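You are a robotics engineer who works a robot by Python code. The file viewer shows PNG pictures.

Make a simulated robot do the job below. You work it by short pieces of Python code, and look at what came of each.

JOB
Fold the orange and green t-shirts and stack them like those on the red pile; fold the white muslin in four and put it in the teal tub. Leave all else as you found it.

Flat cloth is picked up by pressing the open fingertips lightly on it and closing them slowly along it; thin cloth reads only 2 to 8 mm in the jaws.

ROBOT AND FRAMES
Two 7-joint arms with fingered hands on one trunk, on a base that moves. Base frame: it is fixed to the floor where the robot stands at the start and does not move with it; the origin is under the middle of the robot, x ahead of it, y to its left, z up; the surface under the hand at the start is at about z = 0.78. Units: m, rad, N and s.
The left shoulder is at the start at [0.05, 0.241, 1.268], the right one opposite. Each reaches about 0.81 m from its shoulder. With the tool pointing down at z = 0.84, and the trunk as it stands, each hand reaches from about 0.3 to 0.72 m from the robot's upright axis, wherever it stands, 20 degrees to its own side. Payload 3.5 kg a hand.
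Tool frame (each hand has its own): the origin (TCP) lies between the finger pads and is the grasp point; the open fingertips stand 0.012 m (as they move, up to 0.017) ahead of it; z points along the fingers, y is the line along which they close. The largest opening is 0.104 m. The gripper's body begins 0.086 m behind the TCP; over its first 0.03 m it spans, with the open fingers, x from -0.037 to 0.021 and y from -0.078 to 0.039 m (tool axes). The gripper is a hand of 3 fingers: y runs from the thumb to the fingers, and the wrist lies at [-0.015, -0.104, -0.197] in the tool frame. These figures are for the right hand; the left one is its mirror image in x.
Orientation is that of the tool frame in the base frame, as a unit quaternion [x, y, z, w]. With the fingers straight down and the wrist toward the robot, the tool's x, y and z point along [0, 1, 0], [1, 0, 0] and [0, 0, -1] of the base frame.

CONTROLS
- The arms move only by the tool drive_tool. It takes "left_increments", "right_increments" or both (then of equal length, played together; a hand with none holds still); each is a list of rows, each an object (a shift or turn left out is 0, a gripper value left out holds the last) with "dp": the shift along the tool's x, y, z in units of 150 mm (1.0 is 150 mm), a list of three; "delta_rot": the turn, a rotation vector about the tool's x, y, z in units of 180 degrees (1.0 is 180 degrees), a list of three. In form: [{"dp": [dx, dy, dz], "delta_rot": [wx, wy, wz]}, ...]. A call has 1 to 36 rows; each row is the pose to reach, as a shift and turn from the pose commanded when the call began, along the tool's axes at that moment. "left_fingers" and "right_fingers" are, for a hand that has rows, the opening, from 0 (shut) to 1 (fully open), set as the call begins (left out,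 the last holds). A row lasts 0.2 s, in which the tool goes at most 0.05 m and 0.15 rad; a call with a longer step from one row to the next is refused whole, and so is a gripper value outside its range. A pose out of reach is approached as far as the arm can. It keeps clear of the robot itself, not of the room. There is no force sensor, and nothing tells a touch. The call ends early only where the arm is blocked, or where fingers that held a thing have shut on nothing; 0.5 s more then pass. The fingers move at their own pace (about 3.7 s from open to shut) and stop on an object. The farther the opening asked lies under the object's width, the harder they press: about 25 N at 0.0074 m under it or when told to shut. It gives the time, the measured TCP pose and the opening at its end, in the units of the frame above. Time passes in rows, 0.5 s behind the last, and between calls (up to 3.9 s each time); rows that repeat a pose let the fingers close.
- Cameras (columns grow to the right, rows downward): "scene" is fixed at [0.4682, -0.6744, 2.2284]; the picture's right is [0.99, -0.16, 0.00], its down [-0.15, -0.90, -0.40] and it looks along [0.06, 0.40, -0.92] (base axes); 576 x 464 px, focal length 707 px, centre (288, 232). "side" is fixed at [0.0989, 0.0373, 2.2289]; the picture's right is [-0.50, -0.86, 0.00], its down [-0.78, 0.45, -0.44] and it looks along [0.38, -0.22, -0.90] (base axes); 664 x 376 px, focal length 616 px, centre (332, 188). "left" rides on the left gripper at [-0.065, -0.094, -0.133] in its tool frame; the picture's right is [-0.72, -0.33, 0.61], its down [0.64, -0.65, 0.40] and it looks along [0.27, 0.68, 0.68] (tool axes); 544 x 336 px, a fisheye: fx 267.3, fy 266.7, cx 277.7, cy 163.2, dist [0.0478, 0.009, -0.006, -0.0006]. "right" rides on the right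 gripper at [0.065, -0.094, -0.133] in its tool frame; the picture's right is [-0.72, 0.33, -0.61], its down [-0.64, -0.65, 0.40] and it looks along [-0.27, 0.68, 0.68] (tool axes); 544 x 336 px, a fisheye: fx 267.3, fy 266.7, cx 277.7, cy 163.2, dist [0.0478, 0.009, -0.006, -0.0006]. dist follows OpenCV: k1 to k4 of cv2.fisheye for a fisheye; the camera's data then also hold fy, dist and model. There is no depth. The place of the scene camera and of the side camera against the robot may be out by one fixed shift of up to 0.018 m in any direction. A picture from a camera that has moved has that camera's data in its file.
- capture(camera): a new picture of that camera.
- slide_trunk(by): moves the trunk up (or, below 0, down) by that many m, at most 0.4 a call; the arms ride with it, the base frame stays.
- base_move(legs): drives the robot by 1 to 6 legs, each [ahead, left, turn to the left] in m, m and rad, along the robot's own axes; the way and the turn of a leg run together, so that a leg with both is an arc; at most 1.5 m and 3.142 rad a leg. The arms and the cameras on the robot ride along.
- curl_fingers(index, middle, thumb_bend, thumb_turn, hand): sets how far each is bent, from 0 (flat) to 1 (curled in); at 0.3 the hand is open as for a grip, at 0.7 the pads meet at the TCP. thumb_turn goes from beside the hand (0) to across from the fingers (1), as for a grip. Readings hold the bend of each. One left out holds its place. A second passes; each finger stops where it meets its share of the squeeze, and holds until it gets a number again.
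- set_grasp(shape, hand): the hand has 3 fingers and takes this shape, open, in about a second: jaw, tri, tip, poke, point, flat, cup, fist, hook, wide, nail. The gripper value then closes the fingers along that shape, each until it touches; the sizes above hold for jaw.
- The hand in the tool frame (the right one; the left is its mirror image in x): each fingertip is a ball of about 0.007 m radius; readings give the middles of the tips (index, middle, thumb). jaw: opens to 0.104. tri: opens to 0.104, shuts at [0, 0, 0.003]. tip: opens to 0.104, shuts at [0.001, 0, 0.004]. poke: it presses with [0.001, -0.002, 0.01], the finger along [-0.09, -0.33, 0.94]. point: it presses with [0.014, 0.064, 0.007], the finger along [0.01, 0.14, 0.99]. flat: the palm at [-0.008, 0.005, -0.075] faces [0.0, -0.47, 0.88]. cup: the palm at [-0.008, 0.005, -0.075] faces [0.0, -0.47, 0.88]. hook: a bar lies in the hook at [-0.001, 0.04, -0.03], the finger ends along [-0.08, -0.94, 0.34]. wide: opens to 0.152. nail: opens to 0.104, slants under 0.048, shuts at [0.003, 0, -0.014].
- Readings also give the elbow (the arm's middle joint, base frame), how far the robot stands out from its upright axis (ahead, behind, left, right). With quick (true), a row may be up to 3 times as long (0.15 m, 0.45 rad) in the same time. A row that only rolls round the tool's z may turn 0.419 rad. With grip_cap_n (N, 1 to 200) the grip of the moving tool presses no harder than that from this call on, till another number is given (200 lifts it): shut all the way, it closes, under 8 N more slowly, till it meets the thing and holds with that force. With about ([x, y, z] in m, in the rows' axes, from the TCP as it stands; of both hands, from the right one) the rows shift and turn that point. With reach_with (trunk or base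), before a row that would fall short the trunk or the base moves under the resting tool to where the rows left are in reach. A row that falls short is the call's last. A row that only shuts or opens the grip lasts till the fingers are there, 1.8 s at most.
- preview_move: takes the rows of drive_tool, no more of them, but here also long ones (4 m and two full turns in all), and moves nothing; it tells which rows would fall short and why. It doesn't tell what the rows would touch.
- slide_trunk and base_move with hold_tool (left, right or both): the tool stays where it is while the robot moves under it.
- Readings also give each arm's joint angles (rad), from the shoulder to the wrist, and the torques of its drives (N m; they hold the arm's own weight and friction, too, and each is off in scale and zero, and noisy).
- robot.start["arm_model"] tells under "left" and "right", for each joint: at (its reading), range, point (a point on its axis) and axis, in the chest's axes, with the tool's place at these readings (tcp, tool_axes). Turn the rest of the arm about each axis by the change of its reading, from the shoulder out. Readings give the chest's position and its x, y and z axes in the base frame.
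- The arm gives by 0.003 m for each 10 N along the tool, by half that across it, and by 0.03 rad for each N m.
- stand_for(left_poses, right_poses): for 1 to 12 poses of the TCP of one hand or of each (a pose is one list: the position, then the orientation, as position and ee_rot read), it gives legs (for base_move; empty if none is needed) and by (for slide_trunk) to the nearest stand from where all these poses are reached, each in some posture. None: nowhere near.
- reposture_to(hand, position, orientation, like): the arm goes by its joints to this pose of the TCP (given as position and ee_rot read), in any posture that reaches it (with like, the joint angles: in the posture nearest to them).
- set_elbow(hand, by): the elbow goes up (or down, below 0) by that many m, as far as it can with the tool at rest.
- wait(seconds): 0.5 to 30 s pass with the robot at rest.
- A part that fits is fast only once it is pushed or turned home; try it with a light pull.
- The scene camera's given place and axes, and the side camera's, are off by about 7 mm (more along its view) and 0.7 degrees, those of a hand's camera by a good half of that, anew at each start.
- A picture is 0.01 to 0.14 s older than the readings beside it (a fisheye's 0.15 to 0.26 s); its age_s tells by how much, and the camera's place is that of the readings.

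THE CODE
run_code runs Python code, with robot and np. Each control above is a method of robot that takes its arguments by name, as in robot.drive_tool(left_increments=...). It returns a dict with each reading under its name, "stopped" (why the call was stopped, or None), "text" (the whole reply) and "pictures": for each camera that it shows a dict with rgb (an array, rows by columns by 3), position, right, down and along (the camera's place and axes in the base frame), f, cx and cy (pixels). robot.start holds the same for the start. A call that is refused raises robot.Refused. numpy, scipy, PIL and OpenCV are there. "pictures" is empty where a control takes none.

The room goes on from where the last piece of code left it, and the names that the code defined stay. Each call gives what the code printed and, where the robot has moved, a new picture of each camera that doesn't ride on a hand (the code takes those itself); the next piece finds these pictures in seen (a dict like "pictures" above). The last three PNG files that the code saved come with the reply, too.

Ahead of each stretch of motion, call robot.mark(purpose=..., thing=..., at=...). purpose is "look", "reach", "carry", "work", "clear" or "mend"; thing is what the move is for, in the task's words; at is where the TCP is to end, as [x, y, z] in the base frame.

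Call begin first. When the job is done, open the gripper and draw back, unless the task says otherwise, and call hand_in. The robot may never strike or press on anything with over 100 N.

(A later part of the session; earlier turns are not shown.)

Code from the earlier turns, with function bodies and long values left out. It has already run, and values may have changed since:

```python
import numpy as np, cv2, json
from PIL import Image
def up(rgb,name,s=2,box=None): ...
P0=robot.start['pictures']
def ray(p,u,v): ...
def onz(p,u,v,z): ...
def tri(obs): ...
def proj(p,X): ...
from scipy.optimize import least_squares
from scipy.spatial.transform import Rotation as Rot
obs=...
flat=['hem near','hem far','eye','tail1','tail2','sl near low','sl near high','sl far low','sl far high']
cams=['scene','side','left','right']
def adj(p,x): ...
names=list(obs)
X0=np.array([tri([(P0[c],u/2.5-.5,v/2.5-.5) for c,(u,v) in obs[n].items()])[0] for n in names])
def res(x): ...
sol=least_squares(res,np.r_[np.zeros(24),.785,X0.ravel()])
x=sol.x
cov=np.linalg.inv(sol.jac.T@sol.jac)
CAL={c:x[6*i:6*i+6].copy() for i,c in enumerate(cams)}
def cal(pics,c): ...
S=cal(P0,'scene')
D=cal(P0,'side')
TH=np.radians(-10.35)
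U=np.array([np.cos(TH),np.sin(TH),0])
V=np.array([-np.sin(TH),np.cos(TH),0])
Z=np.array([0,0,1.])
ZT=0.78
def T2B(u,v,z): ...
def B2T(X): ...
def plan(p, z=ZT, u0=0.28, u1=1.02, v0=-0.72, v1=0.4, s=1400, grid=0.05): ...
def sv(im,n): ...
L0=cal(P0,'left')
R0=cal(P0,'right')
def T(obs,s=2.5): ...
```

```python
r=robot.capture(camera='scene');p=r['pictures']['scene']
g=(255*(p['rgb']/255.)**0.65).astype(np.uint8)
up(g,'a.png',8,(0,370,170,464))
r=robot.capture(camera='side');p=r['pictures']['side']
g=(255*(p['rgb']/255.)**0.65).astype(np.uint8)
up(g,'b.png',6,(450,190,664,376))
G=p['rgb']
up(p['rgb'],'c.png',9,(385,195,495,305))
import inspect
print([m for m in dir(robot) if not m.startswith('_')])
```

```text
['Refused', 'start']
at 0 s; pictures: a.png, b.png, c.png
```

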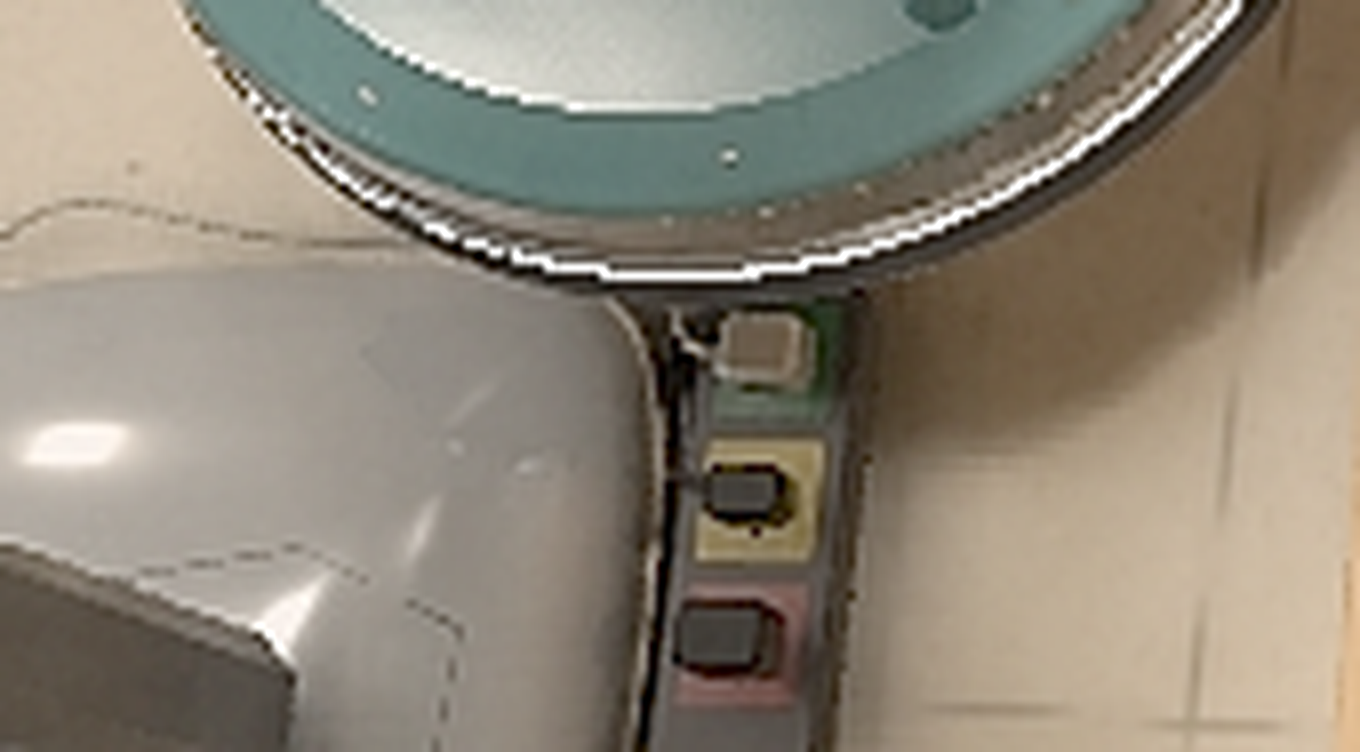

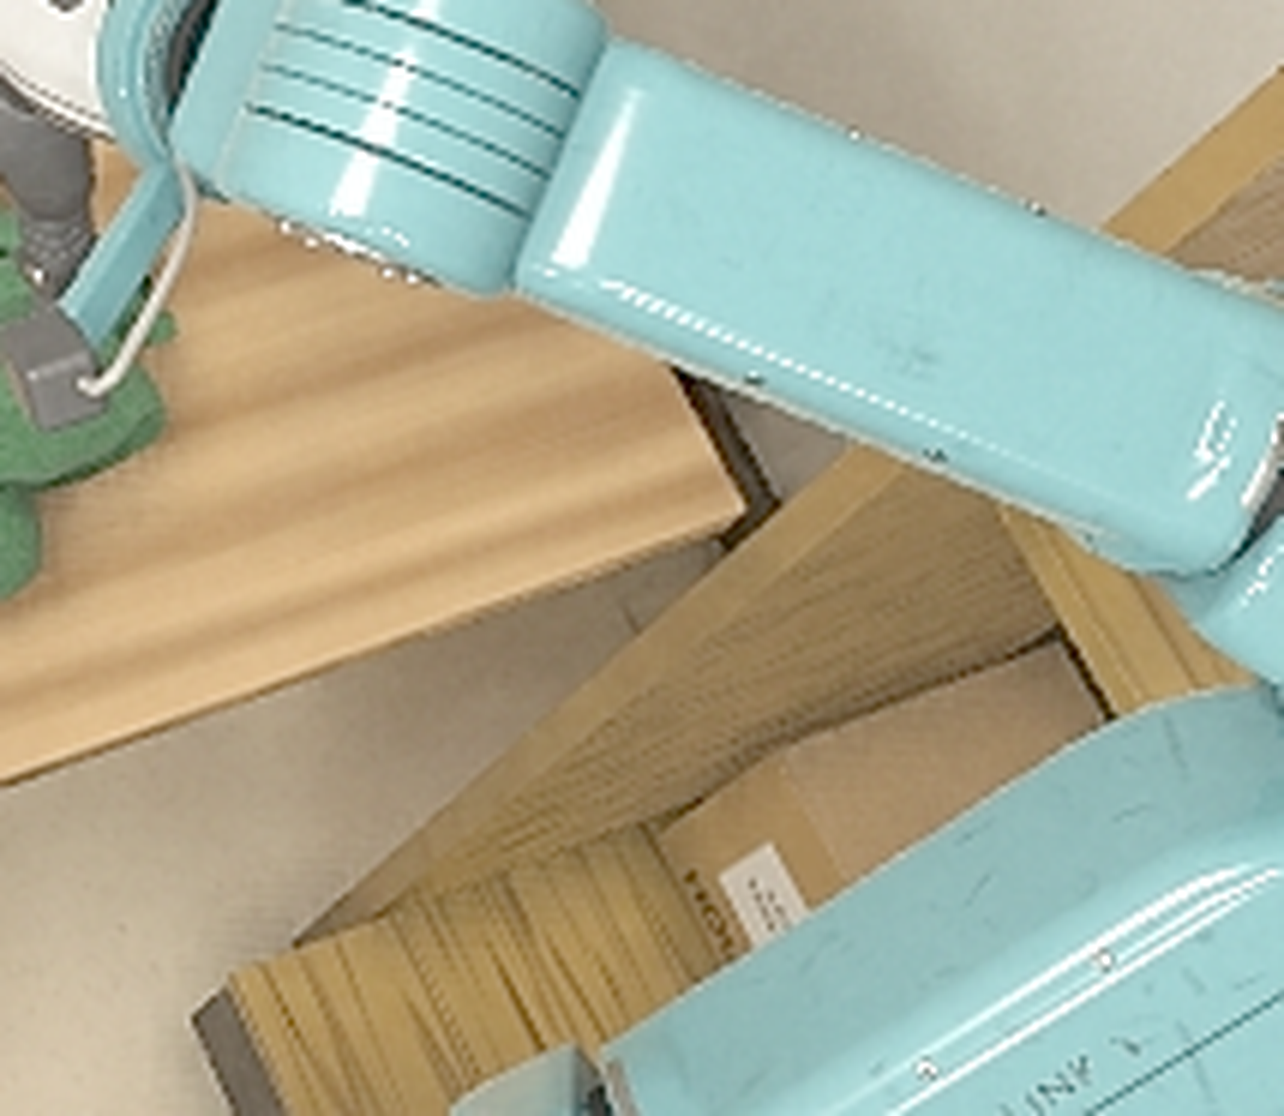

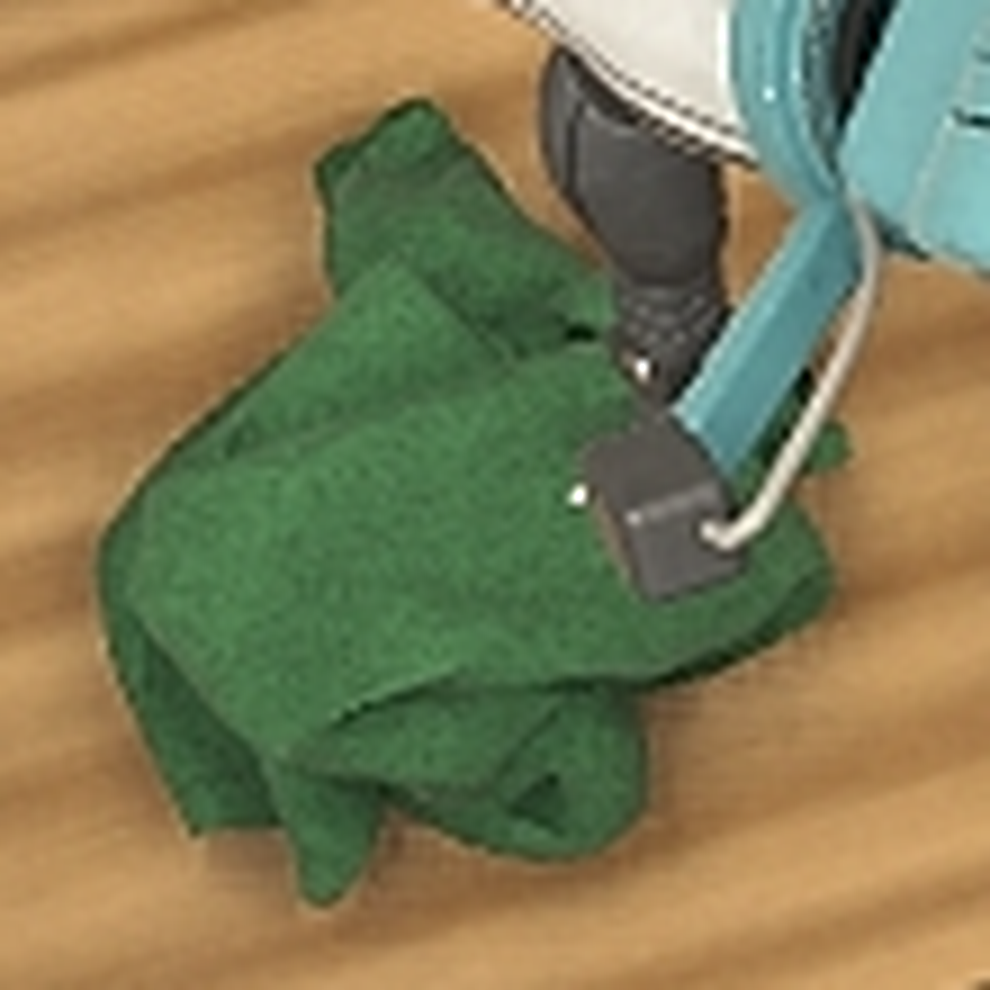

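```python
AM=robot.start['arm_model']
def fk(side,q):
    m=AM[side];R=np.eye(3);t=np.zeros(3);pts=[];ax=[]
    for i in range(7):
        a=np.array(m['axis'][i]);a=a/np.linalg.norm(a);p=np.array(m['point'][i])
        pts.append(R@p+t);ax.append(R@a)
        Ri=Rot.from_rotvec(a*(q[i]-m['at'][i])).as_matrix()
        t=t+R@(p-Ri@p);R=R@Ri
    return R@np.array(m['tcp'])+t, R@np.array(m['tool_axes']).T, np.array(pts), np.array(ax)
def ori(yaw=0,tilt=0,roll=0):
    # table-frame yaw of tool y (deg, ccw from +u); tilt>0: fingers point toward +y (away from wrist); roll about tool y
    a=TH+np.radians(yaw);y=np.array([np.cos(a),np.sin(a),0]);z=-Z;x=np.cross(y,z)
    return np.stack([x,y,z],1)@Rot.from_euler('x',-tilt,degrees=True).as_matrix()@Rot.from_euler('y',roll,degrees=True).as_matrix()
def chest(bu,bv,head,zc=1.2695,pitch=0.0823,off=0.0275):
    Rz=Rot.from_euler('z',TH+np.radians(head)).as_matrix()
    return T2B(bu,bv,zc)+Rz@np.array([off,0,0]), Rz@Rot.from_euler('y',pitch).as_matrix()
def ik(side,P,R,ch,q0=None,it=80):
    pc,Rc=ch;Pl=Rc.T@(P-pc);Rl=Rc.T@R
    rg=np.array(AM[side]['range']);q=np.array(q0 if q0 is not None else [0.7,0.8,-0.3,1.4,0.8,-0.5,0.3],float)
    for k in range(it):
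        p,Rt,pts,ax=fk(side,q)
        e=np.r_[Pl-p,0.25*Rot.from_matrix(Rl@Rt.T).as_rotvec()]
        if np.linalg.norm(e)<3e-4 and k>8:break
        J=np.r_[np.cross(ax,p-pts).T,0.25*ax.T]
        Ji=J.T@np.linalg.inv(J@J.T+1e-4*np.eye(6))
        mid=rg.mean(1);h=(rg[:,1]-rg[:,0])/2
        g=-((q-mid)/h)**5*0.15
        dq=Ji@e+(np.eye(7)-Ji@J)@g
        dq*=min(1,0.3/np.abs(dq).max());q=np.clip(q+dq,rg[:,0]+.02,rg[:,1]-.02)
    p,Rt,pts,ax=fk(side,q)
    return q,np.linalg.norm(e),B2T(pts@Rc.T+pc)
def tst(side,u,v,z,yaw,tilt,ch,roll=0,q0=None):
    q,e,pts=ik(side,T2B(u,v,z),ori(yaw,tilt,roll),ch,q0)
    print(side,(u,v,z,yaw,tilt),'err %.4f'%e,np.round(q,2),'elb',np.round(pts[3],2),'wr',np.round(pts[5],2));return q
print(fk('left',AM['left']['at'])[1], ori(10.35))
for nm,ch in [('b.08 z1.17',chest(.08,0.0,0,1.17))]:
    print(nm)
    for a in [('left',.556,.268,.79,0,0),('right',.556,-.127,.79,0,0),('left',.42,.2,1.17,0,0),('right',.42,-.19,1.17,0,0),('left',.72,.2,.8,0,0),('right',.72,-.19,.8,0,0),('left',.4,.12,.79,0,0),('right',.48,-.19,.79,0,0),
      ('left',.69,-.19,.79,-90,0),('right',.55,-.19,.79,90,0),('left',.69,.2,.8,-90,0),('right',.55,.2,.8,90,0),('left',.55,-.19,.79,-90,0),('right',.69,-.19,.79,90,0),('right',.69,.2,.8,90,0),
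      ('left',.69,.02,.79,-100,0),('right',.55,.02,.79,-45,0),('right',.55,.02,.79,-70,0),('left',.92,-.22,1.06,-10,45),('right',.92,-.36,1.06,45,45),('left',.73,-.22,.84,-10,45),('right',.73,-.36,.84,45,45)]:
        tst(*a,ch)
for z in (0.818,):
    sv(np.hstack([plan(c,z=z,u0=.68,u1=.98,v0=-.42,v1=-.16,s=2000,grid=.05) for c in (S,D,R0)]),'a.png')
```

```text
[[ 0.0001  0.9966  0.0818]
 [ 1.      0.     -0.0012]
 [-0.0012  0.0818 -0.9966]] [[ 0.  1.  0.]
 [ 1.  0.  0.]
 [ 0.  0. -1.]]
b.08 z1.17
left (0.556, 0.268, 0.79, 0, 0) err 0.0000 [ 0.35  0.71 -0.48  1.95  0.4  -1.26  0.64] elb [0.22 0.43 0.95] wr [0.45 0.28 0.99]
right (0.556, -0.127, 0.79, 0, 0) err 0.0000 [ 0.46  0.34 -0.68  1.9   0.08 -1.48  0.73] elb [ 0.25 -0.32  0.91] wr [ 0.45 -0.14  0.99]
left (0.42, 0.2, 1.17, 0, 0) err 0.0002 [ 1.92  0.91 -0.95  2.36  1.63 -1.95  1.39] elb [0.32 0.46 1.24] wr [0.32 0.22 1.37]
right (0.42, -0.19, 1.17, 0, 0) err 0.0003 [ 1.93  0.87 -0.97  2.36  1.63 -1.96  1.43] elb [ 0.33 -0.46  1.24] wr [ 0.32 -0.21  1.37]
left (0.72, 0.2, 0.8, 0, 0) err 0.0000 [ 0.88  0.3  -0.64  1.15  0.37 -1.13  0.46] elb [0.35 0.31 0.98] wr [0.62 0.22 1.  ]
right (0.72, -0.19, 0.8, 0, 0) err 0.0000 [ 0.89  0.28 -0.65  1.15  0.35 -1.13  0.48] elb [ 0.36 -0.31  0.98] wr [ 0.62 -0.21  1.  ]
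left (0.4, 0.12, 0.79, 0, 0) err 0.0001 [ 0.04  0.4  -0.75  2.38 -0.22 -1.63  0.8 ] elb [0.14 0.34 0.88] wr [0.3  0.14 0.99]
right (0.48, -0.19, 0.79, 0, 0) err 0.0000 [ 0.2   0.58 -0.57  2.22  0.13 -1.47  0.77] elb [ 0.18 -0.39  0.91] wr [ 0.38 -0.21  0.99]
left (0.69, -0.19, 0.79, -90, 0) err 0.1363 [ 1.19 -0.26 -1.21  0.37  1.47 -0.97 -1.08] elb [0.39 0.14 1.05] wr [0.61 0.   0.96]
right (0.55, -0.19, 0.79, 90, 0) err 0.0000 [ 0.88  0.7  -0.94  1.42  1.58 -1.24 -1.13] elb [ 0.31 -0.42  1.01] wr [ 0.57 -0.29  0.99]
left (0.69, 0.2, 0.8, -90, 0) err 0.0230 [ 1.34  0.12 -0.88  0.05  1.55 -1.39 -1.81] elb [0.42 0.26 1.09] wr [0.68 0.3  1.  ]
right (0.55, 0.2, 0.8, 90, 0) err 0.0148 [ 1.21 -0.38 -1.3   0.48  1.49 -0.94 -0.9 ] elb [ 0.37 -0.1   1.06] wr [0.57 0.09 0.99]
left (0.55, -0.19, 0.79, -90, 0) err 0.0002 [ 1.14 -0.37 -1.18  0.53  1.34 -0.97 -0.9 ] elb [0.37 0.11 1.05] wr [ 0.56 -0.09  0.99]
right (0.69, -0.19, 0.79, 90, 0) err 0.0252 [ 1.32  0.11 -0.89  0.07  1.56 -1.37 -1.8 ] elb [ 0.42 -0.25  1.09] wr [ 0.68 -0.29  0.99]
right (0.69, 0.2, 0.8, 90, 0) err 0.1439 [ 1.2  -0.26 -1.21  0.38  1.47 -0.97 -1.05] elb [ 0.39 -0.14  1.05] wr [0.62 0.   0.97]
left (0.69, 0.02, 0.79, -100, 0) err 0.0452 [ 1.3  -0.12 -1.06  0.18  1.63 -1.25 -1.65] elb [0.41 0.18 1.08] wr [0.67 0.13 0.99]
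right (0.55, 0.02, 0.79, -45, 0) err 0.0001 [ 0.56 -0.38 -0.7   1.27 -0.62 -1.81  1.4 ] elb [ 0.27 -0.11  0.93] wr [0.47 0.08 0.99]
right (0.55, 0.02, 0.79, -70, 0) err 0.0090 [ 0.9  -0.34 -1.02  0.93 -0.03 -1.99  2.08] elb [ 0.34 -0.12  0.99] wr [0.5  0.11 0.99]
left (0.92, -0.22, 1.06, -10, 45) err 0.2878 [ 1.48 -0.36  0.15  0.09 -1.63 -0.43  1.42] elb [0.41 0.14 1.15] wr [0.67 0.04 1.1 ]
right (0.92, -0.36, 1.06, 45, 45) err 0.1429 [ 1.41  0.41 -0.36  0.35  1.82 -1.1  -1.41] elb [ 0.41 -0.35  1.13] wr [ 0.67 -0.44  1.13]
left (0.73, -0.22, 0.84, -10, 45) err 0.2461 [ 0.93 -0.38 -0.88  0.43 -1.22 -0.72  1.73] elb [0.34 0.11 1.  ] wr [ 0.55 -0.05  0.9 ]
right (0.73, -0.36, 0.84, 45, 45) err 0.0202 [ 0.9   0.47  0.08  0.43  1.77 -1.23 -1.78] elb [ 0.34 -0.38  1.01] wr [ 0.57 -0.51  0.91]
at 0 s; pictures: a.png
```

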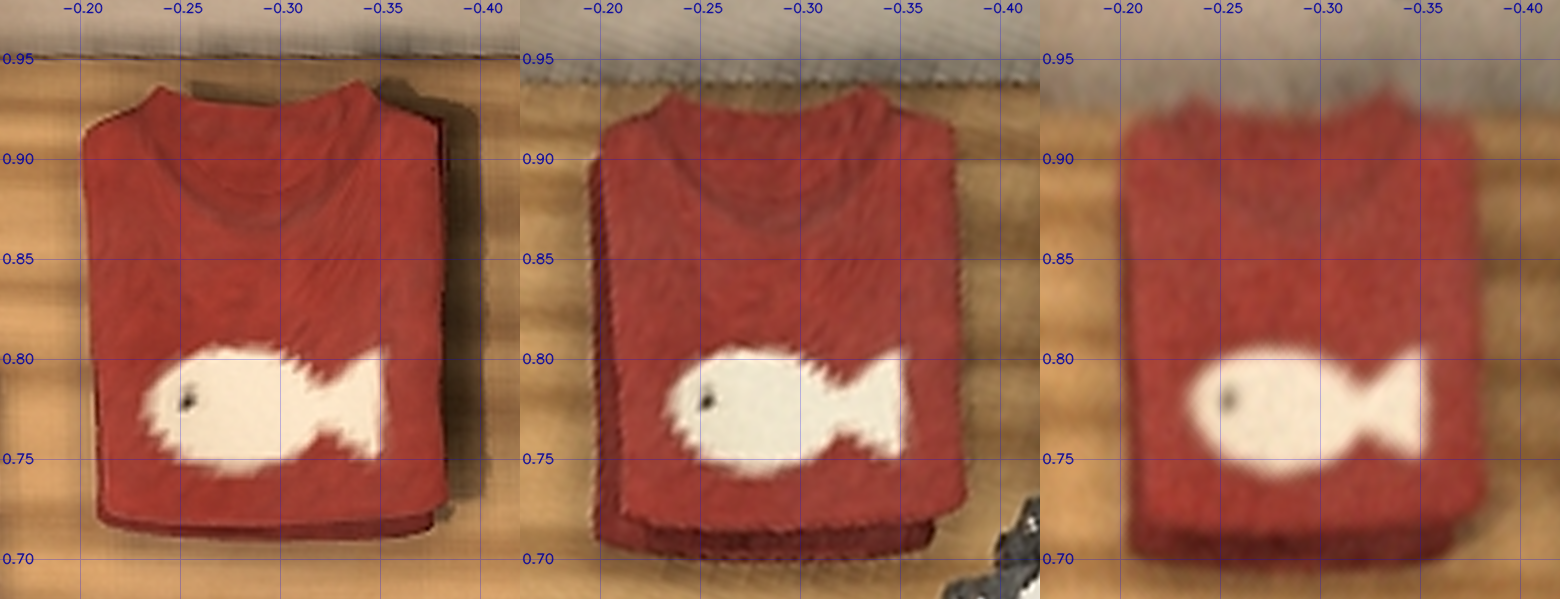

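```python
def pose(u,v,z,yaw=0,tilt=0,roll=0): return list(map(float,T2B(u,v,z)))+list(map(float,Rot.from_matrix(ori(yaw,tilt,roll)).as_quat()))
def sf(L,R):
    kw={}
    if L: kw['left_poses']=[pose(*a) for a in L]
    if R: kw['right_poses']=[pose(*a) for a in R]
    r=robot.stand_for(**kw);print(r['text'])
sf([(.91,-.22,1.06,-25,30),(.73,-.22,.84,-25,20)],[(.91,-.36,1.06,15,30),(.73,-.36,.84,15,20)])
sf([(.556,.268,.79,0,0),(.42,.2,1.17,0,0),(.72,.2,.8,0,0)],[(.556,-.127,.79,0,0),(.42,-.19,1.17,0,0),(.72,-.19,.8,0,0)])
sf([(.69,-.19,.79,-70,0),(.69,.2,.8,-70,0)],[(.55,-.19,.79,70,0),(.55,.2,.8,70,0)])
sf([],[(.85,-.55,.82,0,20)])
sf([],[(.85,-.3,.79,0,0)])
```

```text
legs: [[0.225, -0.225, 0.0], [0.0, 0.0, -0.262]]
by: -0.1
legs: [[0.075, -0.075, 0.0]]
by: -0.2
legs: [[0.15, -0.075, 0.0], [0.0, 0.0, -0.262]]
by: -0.2
legs: [[0.15, -0.15, 0.0]]
by: -0.2
legs: [[0.15, 0.0, 0.0]]
by: -0.2
at 0 s; pictures: scene, side
```

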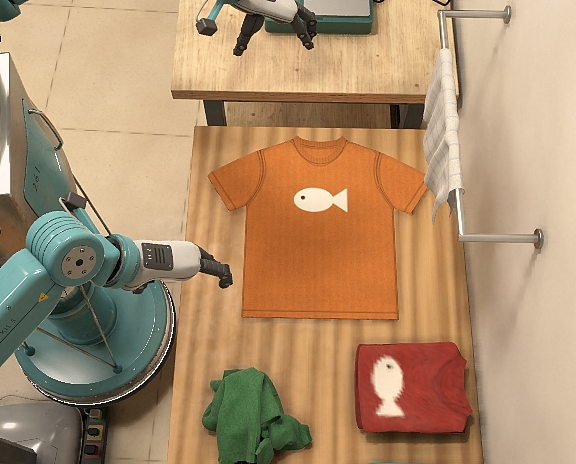

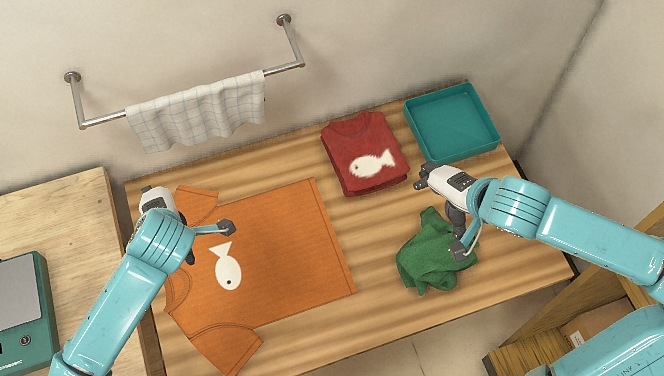

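```python
from scipy.spatial.transform import Slerp
from scipy.interpolate import PchipInterpolator
ST={};CMD={};LOG=[]
def upd(r,reset=False):
    global ST
    ST=r
    for s in('left','right'):
        if reset or s not in CMD: CMD[s]=(np.array(r[s+'_position'],float),Rot.from_quat(r[s+'_ee_rot']).as_matrix())
    return r
def meas(s): return np.array(ST[s+'_position'],float),Rot.from_quat(ST[s+'_ee_rot']).as_matrix()
def sync(*sides):
    for s in sides or ('left','right'): CMD[s]=meas(s)
def show(r=None):
    r=r or ST
    print('t',r['clock'],'stopped',r['stopped'])
    for s in('left','right'):
        p,R=meas(s)
        print(' ',s,'T',B2T(p),'d',np.round(B2T(p-CMD[s][0])*1000,1),'drot',np.round(Rot.from_matrix(CMD[s][1].T@R).as_rotvec(),3),'open',r[s+'_opening'],'elb',np.round(B2T(r[s+'_elbow']),2),'q',np.round(r[s+'_joint angles'],2))
def W(u,v,z,yaw=0,tilt=0,roll=0): return (T2B(u,v,z),ori(yaw,tilt,roll))
def traj(way,speed=0.2,wspeed=0.6,n=None,ease=True):
    # way: dict side -> list of (P,R), same count; smooth path through them, from the commanded pose
    sides=list(way);K=len(way[sides[0]])
    pts={s:[CMD[s]]+list(way[s]) for s in sides}
    dur=np.zeros(K)
    for s in sides:
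        for k in range(K):
            a,b=pts[s][k],pts[s][k+1]
            sp=speed[k] if np.ndim(speed) else speed
            dur[k]=max(dur[k],np.linalg.norm(a[0]-b[0])/sp,np.linalg.norm(Rot.from_matrix(a[1].T@b[1]).as_rotvec())/wspeed,1e-3)
    t=np.r_[0,np.cumsum(dur)]
    N=n or max(1,int(np.ceil(t[-1]/0.2+(1 if ease else 0))))
    while True:
        w=np.ones(N)
        if ease and N>=4: w[0]=w[-1]=0.5
        tt=np.clip(np.cumsum(w)/w.sum()*t[-1],0,t[-1])
        out={};ok=True
        for s in sides:
            P=PchipInterpolator(t,B2T(np.array([a[0] for a in pts[s]])))(tt);P=P[:,:1]*U+P[:,1:2]*V+P[:,2:]*Z
            Rs=Slerp(t,Rot.from_matrix([a[1] for a in pts[s]]))(tt).as_matrix()
            out[s]=list(zip(P,Rs));prev=CMD[s]
            for a in out[s]:
                if np.linalg.norm(a[0]-prev[0])>0.049 or np.linalg.norm(Rot.from_matrix(prev[1].T@a[1]).as_rotvec())>0.147: ok=False
                prev=a
        if ok: return out
        N+=1
def rows(s,poses):
    p0,R0=CMD[s]
    return [dict(dp=[float(a) for a in R0.T@(p-p0)/0.15],delta_rot=[float(a) for a in Rot.from_matrix(R0.T@R).as_rotvec()/np.pi]) for p,R in poses]
def play(tr,lf=None,rf=None,hold=0,quiet=False,**kw):
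    tr={s:list(v)+[v[-1]]*hold for s,v in tr.items()}
    N=len(next(iter(tr.values())))
    for i in range(0,N,36):
        a=dict(kw)
        for s in tr: a[s+'_increments']=rows(s,tr[s][i:i+36])
        if lf is not None and 'left' in tr: a['left_fingers']=float(lf)
        if rf is not None and 'right' in tr: a['right_fingers']=float(rf)
        r=upd(robot.drive_tool(**a));LOG.append(r['text'])
        for s in tr: CMD[s]=tr[s][i:i+36][-1]
        bad=r['stopped'] or any(np.linalg.norm(meas(s)[0]-CMD[s][0])>0.012 for s in tr)
        if bad: print('!!',r['text']);show();sync(*tr);return False
    if not quiet: show()
    return True
def go(L=None,R=None,lf=None,rf=None,speed=0.2,wspeed=0.6,hold=0,n=None,ease=True,quiet=False,**kw):
    way={}
    if L: way['left']=L
    if R: way['right']=R
    return play(traj(way,speed,wspeed,n,ease),lf,rf,hold,quiet,**kw)
def prev(L=None,R=None,**k):
    way={}
    if L: way['left']=L
    if R: way['right']=R
    tr=traj(way,**k);N=len(next(iter(tr.values())));idx=np.unique(np.linspace(0,N-1,min(N,36)).astype(int))
    print(N,'rows:',robot.preview_move(**{s+'_increments':rows(s,[tr[s][i] for i in idx]) for s in tr})['text'])
def mark(p,thing,u,v,z): robot.mark(purpose=p,thing=thing,at=[float(a) for a in T2B(u,v,z)])
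def cap(c):
    r=robot.capture(camera=c);return cal(r['pictures'],c)
def basepose():
    x,y,h=ST['robot x, y, heading'];t=B2T(np.array([x,y,0]));return t[0],t[1],np.degrees(h-TH)
def base_to(u,v,head,**kw):
    x,y,h=ST['robot x, y, heading'];P=T2B(u,v,0);d=np.array([P[0]-x,P[1]-y]);dh=TH+np.radians(head)-h
    # one arc: undo its bending of the way
    hm=h+dh/2;k=1/np.sinc(dh/2/np.pi)
    leg=[float(k*(d[0]*np.cos(hm)+d[1]*np.sin(hm))),float(k*(-d[0]*np.sin(hm)+d[1]*np.cos(hm))),float(dh)]
    r=upd(robot.base_move(legs=[leg],**kw),True);print('base',np.round(basepose(),3),r['stopped']);return r
upd(robot.start,True)
mark('reach','orange t-shirt',.556,.268,.86)
base_to(.07,.02,0)
r=upd(robot.slide_trunk(by=-0.10),True);print(r['text'])
prev([W(.556,.262,.87)],[W(.556,-.127,.87)])
```

```text
base [0.067 0.018 0.037] None
clock: 3.3
left_position: [0.6342, -0.0291, 1.1814]
left_ee_rot: [0.768, 0.64, -0.001, 0.003]
left_opening: 0.1037
left_shape: jaw
left_bend: [0.3, 0.3, 0.3, 0.97]
left_fingertips: [[-0.0068, 0.0586, 0.0034], [0.0114, 0.0592, 0.0043], [-0.0007, -0.059, 0.0021]]
left_joint angles: [1.742, 0.176, -0.826, 1.501, 0.824, -2.009, 0.906]
left_joint torques: [14.94, 1.7, 4.65, 1.8, -0.19, 0.42, -0.01]
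left_elbow: [0.49, 0.208, 1.19]
right_position: [0.3743, -0.3796, 1.1933]
right_ee_rot: [0.767, 0.642, 0.004, 0.0]
right_opening: 0.1037
right_shape: jaw
right_bend: [0.3, 0.3, 0.3, 0.97]
right_fingertips: [[0.0062, 0.058, 0.0028], [-0.011, 0.0585, 0.0044], [-0.0001, -0.0585, 0.0017]]
right_joint angles: [0.508, 2.023, 0.328, 2.224, 1.925, -1.306, 0.749]
right_joint torques: [3.6, 6.83, 3.66, -3.74, -0.46, 0.63, -0.02]
right_elbow: [0.032, -0.502, 1.308]
trunk travel left (down, up): [-0.264, 0.49]
robot x, y, heading: [0.069, 0.0058, -0.18]
stands out: [0.64, 0.24, 0.34, 0.58]
chest position: [0.1249, -0.0031, 1.1697]
chest axes: [[0.9714, -0.1774, -0.1576], [0.1796, 0.9837, 0.0], [0.1551, -0.0283, 0.9875]]
11 rows: every row is in reach
left fingertips at the last pose, as now bent (base frame): [[0.65, 0.143, 0.866], [0.654, 0.159, 0.865], [0.536, 0.17, 0.867]]
right fingertips at the last pose, as now bent (base frame): [[0.581, -0.229, 0.865], [0.579, -0.246, 0.864], [0.465, -0.214, 0.867]]
at 3 s; pictures: scene, side
```

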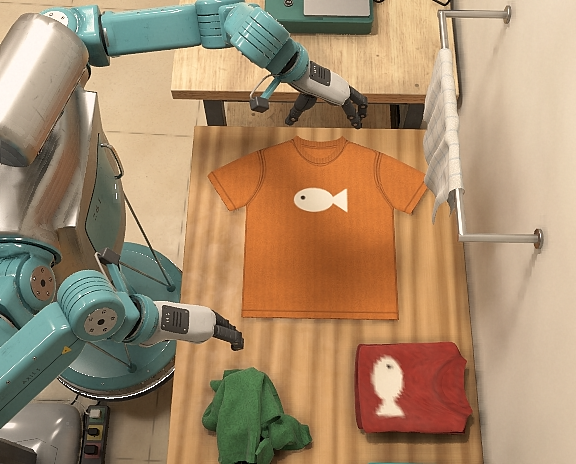

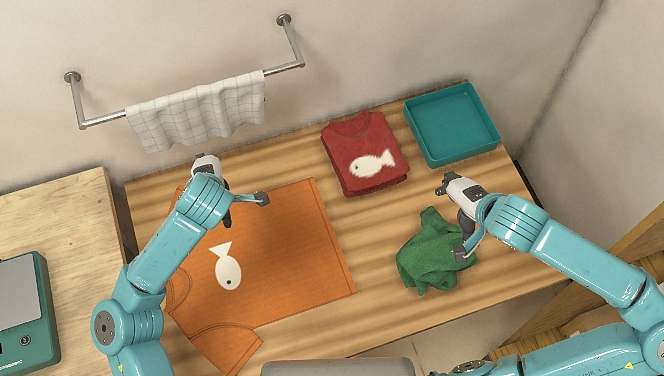

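```python
go([W(.556,.255,.89)],[W(.556,-.127,.89)],lf=.48,rf=.48,speed=.22)
print(ST['left_fingertips'],ST['right_fingertips'],ST['left_joint torques'],ST['right_joint torques'])
rl=robot.capture(camera='left')['pictures']['left'];rr=robot.capture(camera='right')['pictures']['right']
H1={'left':rl,'right':rr}
up(rl['rgb'],'a.png',2.5);up(rr['rgb'],'b.png',2.5)
```

```text
t 5.9 stopped None
  left T [0.5553 0.2564 0.8891] d [-0.7  1.4 -0.9] drot [ 0.002  0.007 -0.001] open 0.0497 elb [0.3  0.51 1.08] q [ 1.18  1.03 -1.22  2.19  0.69 -1.34  1.15]
  right T [ 0.5548 -0.127   0.888 ] d [-1.2  0.  -2. ] drot [ 0.006 -0.001 -0.004] open 0.0497 elb [ 0.4  -0.37  1.24] q [-1.05  2.56  0.85  2.15  0.8  -1.04  1.87]
[[-0.0062, 0.0321, 0.0042], [0.0103, 0.0318, 0.0039], [0.0001, -0.0322, 0.0034]] [[0.0054, 0.0324, 0.0041], [-0.0103, 0.0317, 0.0039], [-0.0001, -0.0327, 0.0026]] [10.9, 4.11, 5.63, 1.97, -0.38, 0.32, -0.1] [13.07, 0.38, 4.15, -1.22, -0.42, -0.01, -0.09]
at 6 s; pictures: scene, side, a.png, b.png
```

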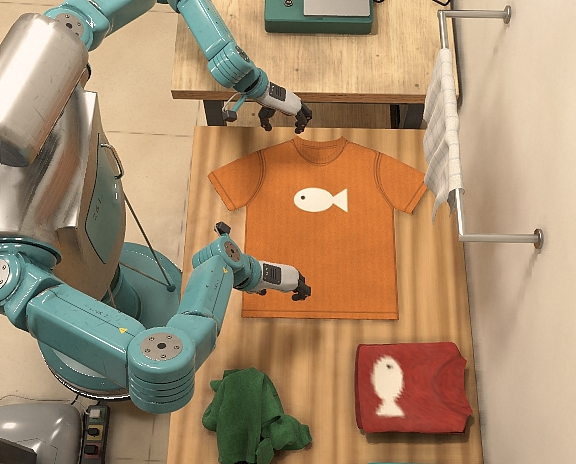

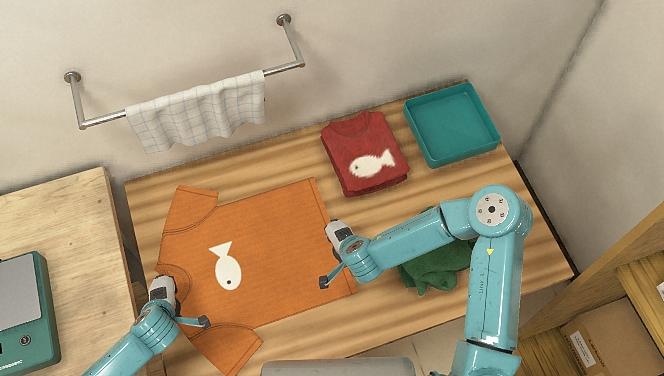

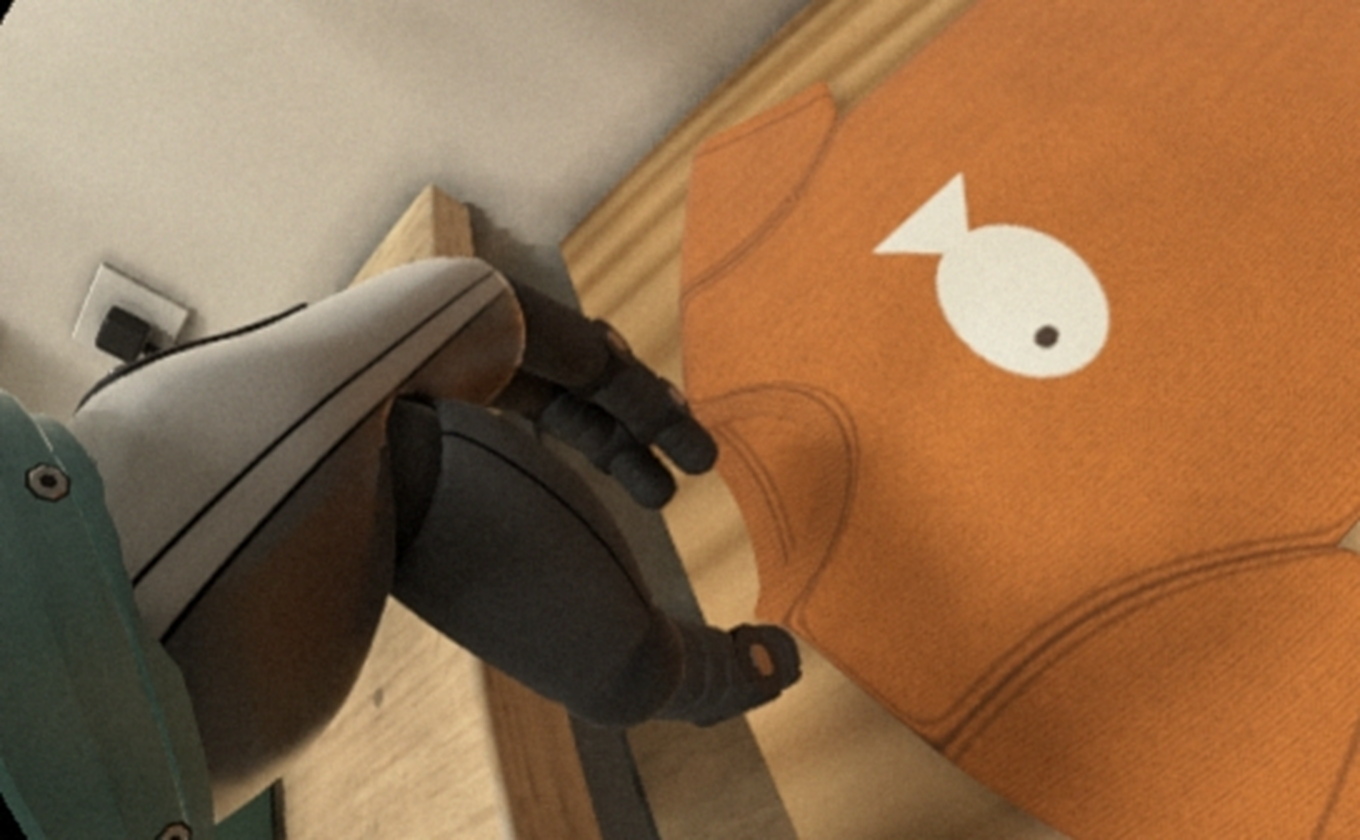

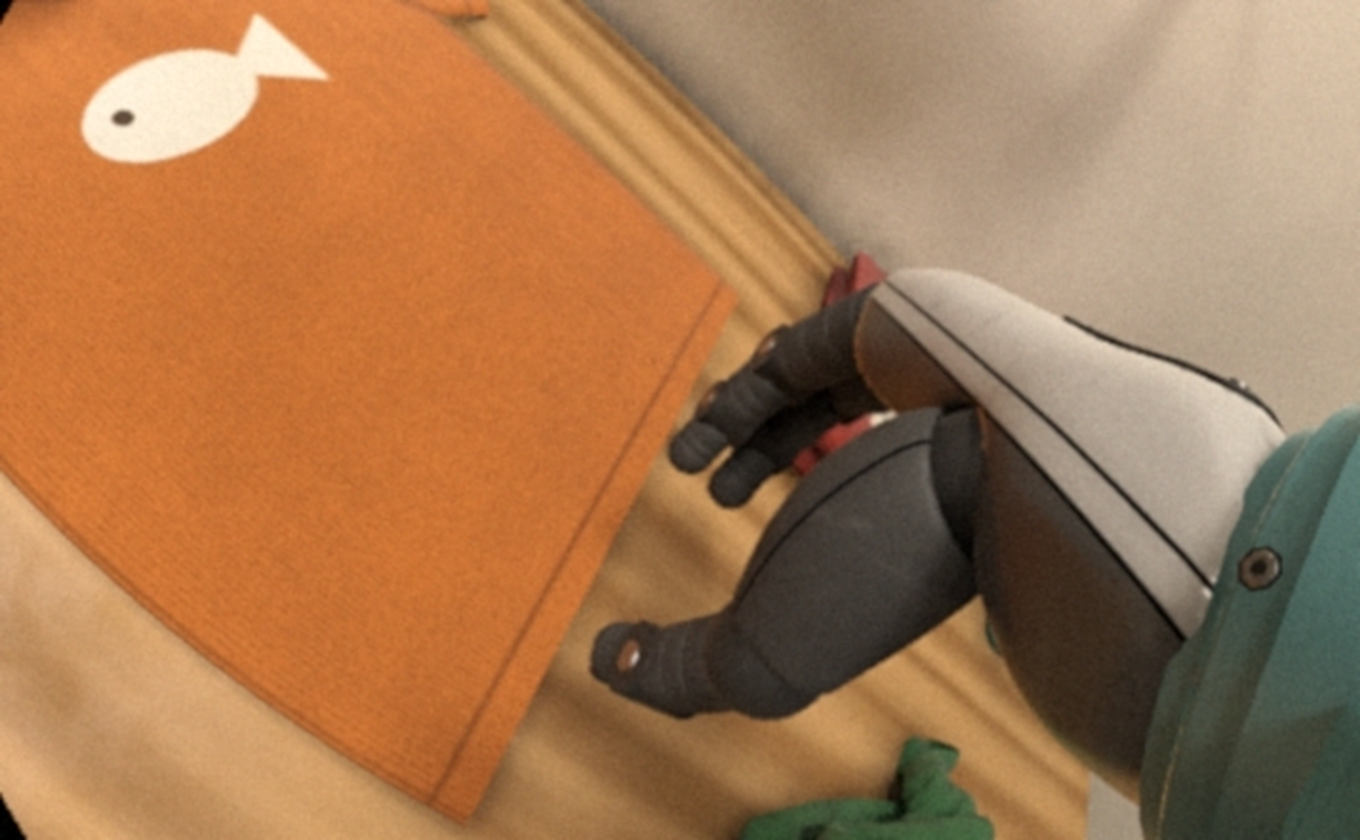

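```python
views={'scene':P0['scene'],'side':P0['side'],'left':P0['left'],'right':P0['right'],'left1':H1['left'],'right1':H1['right']}
for n,uv in {'eye':(1046,336),'tail1':(873,252),'tail2':(961,173),'sl far low':(825,82),'sl far high':(693,156),'tc far left':(560,246)}.items(): obs[n]['left1']=uv
for n,uv in {'eye':(122,117),'tail1':(257,13),'tail2':(329,79),'hem far':(738,294),'hem near':(467,825),'sl far low':(488,14)}.items(): obs[n]['right1']=uv
vn=['left','right','left1','right1']
def res(x):
    r=[];cs={v:adj(views[v],x[6*cams.index(v.rstrip('1')):][:6]) for v in views}
    ex=x[25:49].reshape(4,6)
    for i,v in enumerate(vn): cs[v]=adj(cs[v],ex[i]); r+=list(ex[i]/[.0007,.0007,.0007,.002,.002,.002])
    X=x[49:].reshape(-1,3);z=x[24]
    for j,n in enumerate(names):
        for c,(u,v) in obs[n].items():
            r+=list((proj(cs[c],X[j])[0]-np.array([u/2.5-.5,v/2.5-.5]))/0.6)
        if n in flat: r.append((X[j,2]-z)/0.001)
    for i,c in enumerate(cams):
        s=[.01,.01,.014,.009,.009,.009] if i<2 else [.003,.003,.004,.005,.005,.005]
        r+=list(x[6*i:6*i+6]/s)
    # fingertips seen by the hand cameras
    for v,s,tips in (('left1','left',[(692,449),(650,484)]),('right1','right',[(692,450),(731,486)])):
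        p,R=H1pose[s]
        for t,uv in zip(H1tips[s],tips): r+=list((proj(cs[v],p+R@np.array(t))[0]-np.array(uv)/2.5+.5)/1.5)
    return np.array(r)
H1pose={s:meas(s) for s in('left','right')};H1tips={s:ST[s+'_fingertips'] for s in('left','right')}
sol=least_squares(res,np.r_[np.zeros(24),.781,np.zeros(24),X0.ravel()])
x=sol.x;print(sol.cost,x[:24].reshape(4,6),x[24])
cov=np.linalg.inv(sol.jac.T@sol.jac);print('sd z',cov[24,24]**.5)
for n,X in zip(names,x[49:].reshape(-1,3)):print(n,B2T(X))
CAL={c:x[6*i:6*i+6].copy() for i,c in enumerate(cams)}
sv(np.hstack([plan(cal(H1,'left'),z=x[24],u0=.42,u1=.72,v0=.1,v1=.35,s=2500),plan(cal(H1,'right'),z=x[24],u0=.42,u1=.72,v0=-.2,v1=.05,s=2500)]),'a.png')
prev([W(.556,.262,.79),W(.52,.24,.95,0,5),W(.42,.21,1.17,0,20),W(.72,.21,.81)],[W(.556,-.127,.79),W(.52,-.15,.95,0,5),W(.42,-.18,1.17,0,20),W(.72,-.18,.81)])
```

```text
45.48609385449899 [[-0.002   0.0023  0.005  -0.001  -0.0009 -0.0014]
 [ 0.0069 -0.0032  0.0073 -0.0045 -0.0067 -0.0119]
 [ 0.0023 -0.0007 -0.0013 -0.0015 -0.0007  0.0012]
 [-0.0017 -0.0016 -0.0064 -0.0031  0.0071 -0.0062]] 0.7865433672660584
sd z 0.002156592965169382
hem near [ 0.4725 -0.1476  0.7873]
hem far [ 0.8012 -0.1456  0.7862]
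eye [0.5982 0.137  0.7867]
tail1 [0.6977 0.1617 0.7866]
tail2 [0.6978 0.1028 0.7864]
sl near low [0.4339 0.0989 0.7868]
sl near high [0.3786 0.1864 0.7866]
sl far low [0.841  0.1011 0.7868]
sl far high [0.8966 0.1948 0.7853]
tc far left [0.9498 0.3254 0.7835]
redeye [ 0.7734 -0.2533  0.8231]
rail R [ 0.8365 -0.1453  1.2215]
rail L [0.834  0.293  1.2215]
wall R [ 0.9556 -0.1445  1.2239]
wall L [0.9531 0.2932 1.2226]
44 rows: left hand would fall short: row 13, 14, 15, 16, 17, 18, 19, 20, 21, 22, 23, 24, 25, 26, 27 (row 13: joint 4 at its end (1 is at the shoulder); short by 0.03 m and 0.035 rad; another posture of the arm reaches the last pose; with reach_with the robot looks for a place from which the rows are in reach)
right hand would fall short: row 2, 3, 4, 5, 6, 7, 13, 14, 15, 16, 17, 18, 19, 20, 21, 22, 23, 24, 25, 26, 27, 36 (row 2: joint 1, 2 at its end (1 is at the shoulder); short by 0.02 m and 0.0 rad; another posture of the arm reaches the last pose; with reach_with the robot looks for a place from which the rows are in reach)
left fingertips at the last pose, as now bent (base frame): [[0.776, 0.067, 0.804], [0.779, 0.084, 0.804], [0.713, 0.085, 0.806]]
right fingertips at the last pose, as now bent (base frame): [[0.707, -0.306, 0.804], [0.704, -0.323, 0.804], [0.642, -0.3, 0.805]]
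at 6 s; pictures: scene, side, a.png
```

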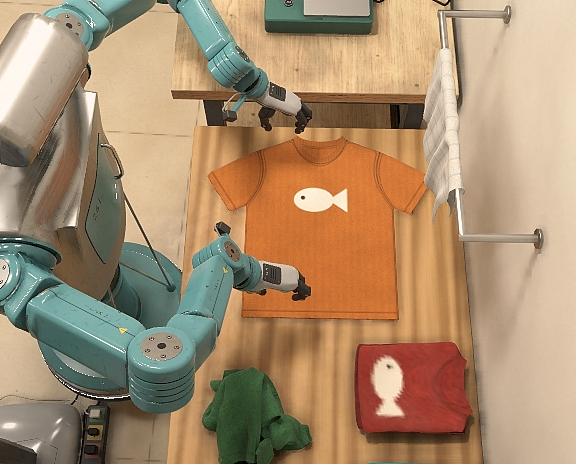

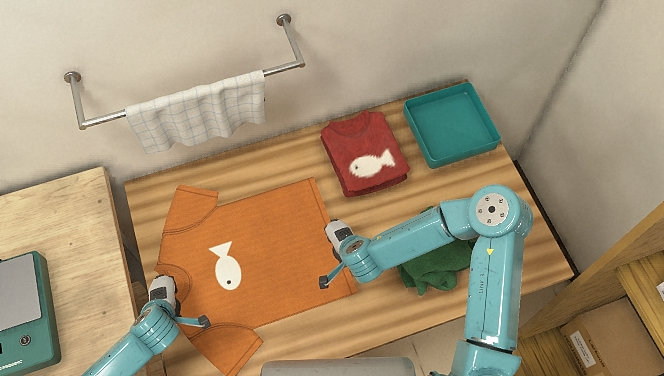

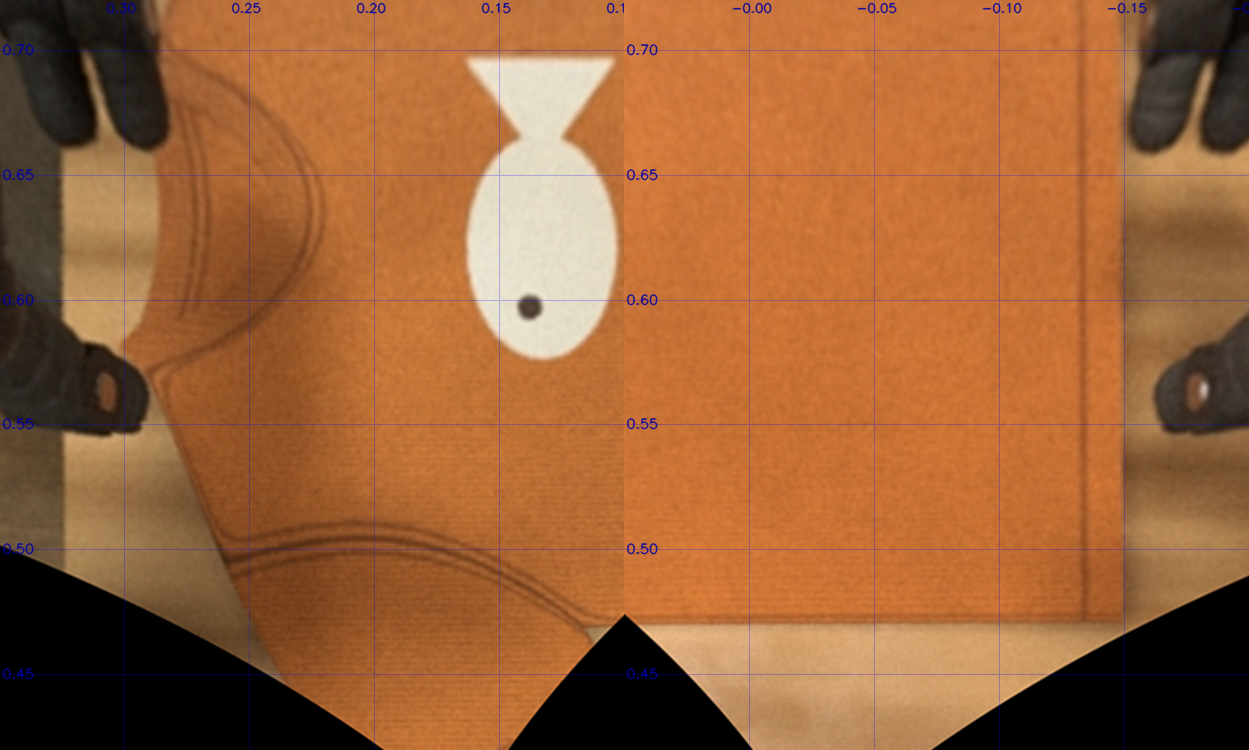

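```python
ZT=0.782
def chnow(): return np.array(ST['chest position'],float),np.array(ST['chest axes'],float).T
ch=chnow()
qr=np.array(ST['right_joint angles']);
qn=tst('right',.548,-.128,.88,0,0,ch,q0=[1.2,.8,-1.2,2.1,.6,-1.4,1.1])
for a in np.linspace(0,1,9):
    p,R,pts,ax=fk('right',qr+(qn-qr)*a);print(np.round(a,2),B2T(ch[1]@p+ch[0]),np.round(B2T(pts[[3,5]]@ch[1].T+ch[0]),2).tolist())
def chest2(bu,bv,head,dz=-.1):
    return chest(bu,bv,head,1.2695+dz,0.0823-0.76*dz,0.0275-0.293*dz)
for bu in(.067,.01):
    c2=chest2(bu,.018,0);print(bu)
    for a in [('left',.46,.21,1.16,0,0),('left',.40,.21,1.16,0,0),('right',.46,-.18,1.16,0,0),('right',.40,-.18,1.16,0,0),('left',.73,.21,.8,0,0),('right',.73,-.18,.8,0,0),('left',.41,.12,.79,0,0),('right',.49,-.18,.79,0,0)]: tst(*a,c2)
```

```text
right (0.548, -0.128, 0.88, 0, 0) err 0.0000 [ 1.18  0.75 -1.27  2.17  0.57 -1.55  1.29] elb [ 0.35 -0.41  1.05] wr [ 0.44 -0.14  1.08]
0.0 [ 0.5545 -0.1273  0.8877] [[0.4, -0.37, 1.24], [0.45, -0.14, 1.09]]
0.12 [ 0.5905 -0.2882  0.9375] [[0.33, -0.43, 1.28], [0.47, -0.24, 1.12]]
0.25 [ 0.5686 -0.4136  0.9668] [[0.26, -0.48, 1.28], [0.45, -0.32, 1.14]]
0.38 [ 0.5246 -0.4821  0.9545] [[0.2, -0.51, 1.24], [0.43, -0.38, 1.13]]
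0.5 [ 0.4944 -0.4857  0.9108] [[0.17, -0.52, 1.18], [0.41, -0.4, 1.1]]
0.62 [ 0.494  -0.4313  0.8643] [[0.18, -0.52, 1.12], [0.41, -0.37, 1.06]]
0.75 [ 0.5153 -0.3372  0.8412] [[0.22, -0.5, 1.06], [0.43, -0.31, 1.05]]
0.88 [ 0.5383 -0.228   0.8497] [[0.28, -0.46, 1.04], [0.45, -0.23, 1.05]]
1.0 [ 0.5481 -0.128   0.88  ] [[0.35, -0.41, 1.05], [0.44, -0.14, 1.08]]
0.067
left (0.46, 0.21, 1.16, 0, 0) err 0.0003 [ 1.93  0.86 -0.96  2.31  1.53 -1.95  1.35] elb [0.35 0.47 1.22] wr [0.36 0.23 1.36]
left (0.4, 0.21, 1.16, 0, 0) err 0.0002 [ 2.05  0.9  -0.94  2.47  1.74 -1.96  1.54] elb [0.33 0.48 1.25] wr [0.3  0.23 1.36]
right (0.46, -0.18, 1.16, 0, 0) err 0.0003 [ 1.92  0.88 -0.95  2.31  1.53 -1.95  1.34] elb [ 0.35 -0.44  1.22] wr [ 0.36 -0.2   1.36]
right (0.4, -0.18, 1.16, 0, 0) err 0.0002 [ 2.04  0.92 -0.92  2.47  1.75 -1.96  1.52] elb [ 0.33 -0.45  1.24] wr [ 0.3  -0.2   1.36]
left (0.73, 0.21, 0.8, 0, 0) err 0.0000 [ 0.94  0.29 -0.64  1.2   0.35 -1.15  0.48] elb [0.37 0.33 0.97] wr [0.63 0.23 1.  ]
right (0.73, -0.18, 0.8, 0, 0) err 0.0000 [ 0.94  0.31 -0.63  1.2   0.36 -1.15  0.47] elb [ 0.37 -0.3   0.97] wr [ 0.63 -0.2   1.  ]
left (0.41, 0.12, 0.79, 0, 0) err 0.0001 [ 0.1   0.33 -0.78  2.37 -0.29 -1.65  0.77] elb [0.15 0.34 0.87] wr [0.31 0.14 0.99]
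right (0.49, -0.18, 0.79, 0, 0) err 0.0000 [ 0.24  0.6  -0.54  2.25  0.14 -1.47  0.76] elb [ 0.19 -0.38  0.91] wr [ 0.39 -0.2   0.99]
0.01
left (0.46, 0.21, 1.16, 0, 0) err 0.0003 [ 1.82  0.79 -0.94  2.13  1.35 -1.94  1.18] elb [0.31 0.46 1.2 ] wr [0.36 0.23 1.36]
left (0.4, 0.21, 1.16, 0, 0) err 0.0003 [ 1.93  0.86 -0.96  2.32  1.54 -1.95  1.36] elb [0.29 0.47 1.23] wr [0.3  0.23 1.36]
right (0.46, -0.18, 1.16, 0, 0) err 0.0003 [ 1.82  0.81 -0.93  2.13  1.35 -1.94  1.16] elb [ 0.31 -0.42  1.2 ] wr [ 0.36 -0.2   1.36]
right (0.4, -0.18, 1.16, 0, 0) err 0.0003 [ 1.92  0.88 -0.95  2.32  1.54 -1.95  1.34] elb [ 0.29 -0.44  1.22] wr [ 0.3  -0.2   1.36]
left (0.73, 0.21, 0.8, 0, 0) err 0.0000 [ 1.17  0.14 -0.65  0.68  0.41 -0.94  0.34] elb [0.35 0.28 1.02] wr [0.63 0.23 1.  ]
right (0.73, -0.18, 0.8, 0, 0) err 0.0000 [ 1.16  0.15 -0.65  0.69  0.42 -0.94  0.33] elb [ 0.35 -0.25  1.02] wr [ 0.63 -0.2   1.  ]
left (0.41, 0.12, 0.79, 0, 0) err 0.0000 [ 0.27  0.31 -0.74  2.23 -0.15 -1.63  0.77] elb [0.14 0.33 0.88] wr [0.31 0.14 0.99]
right (0.49, -0.18, 0.79, 0, 0) err 0.0000 [ 0.41  0.55 -0.56  2.06  0.21 -1.42  0.71] elb [ 0.18 -0.37  0.92] wr [ 0.39 -0.2   0.99]
at 6 s; pictures: none, as the robot has not moved
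```

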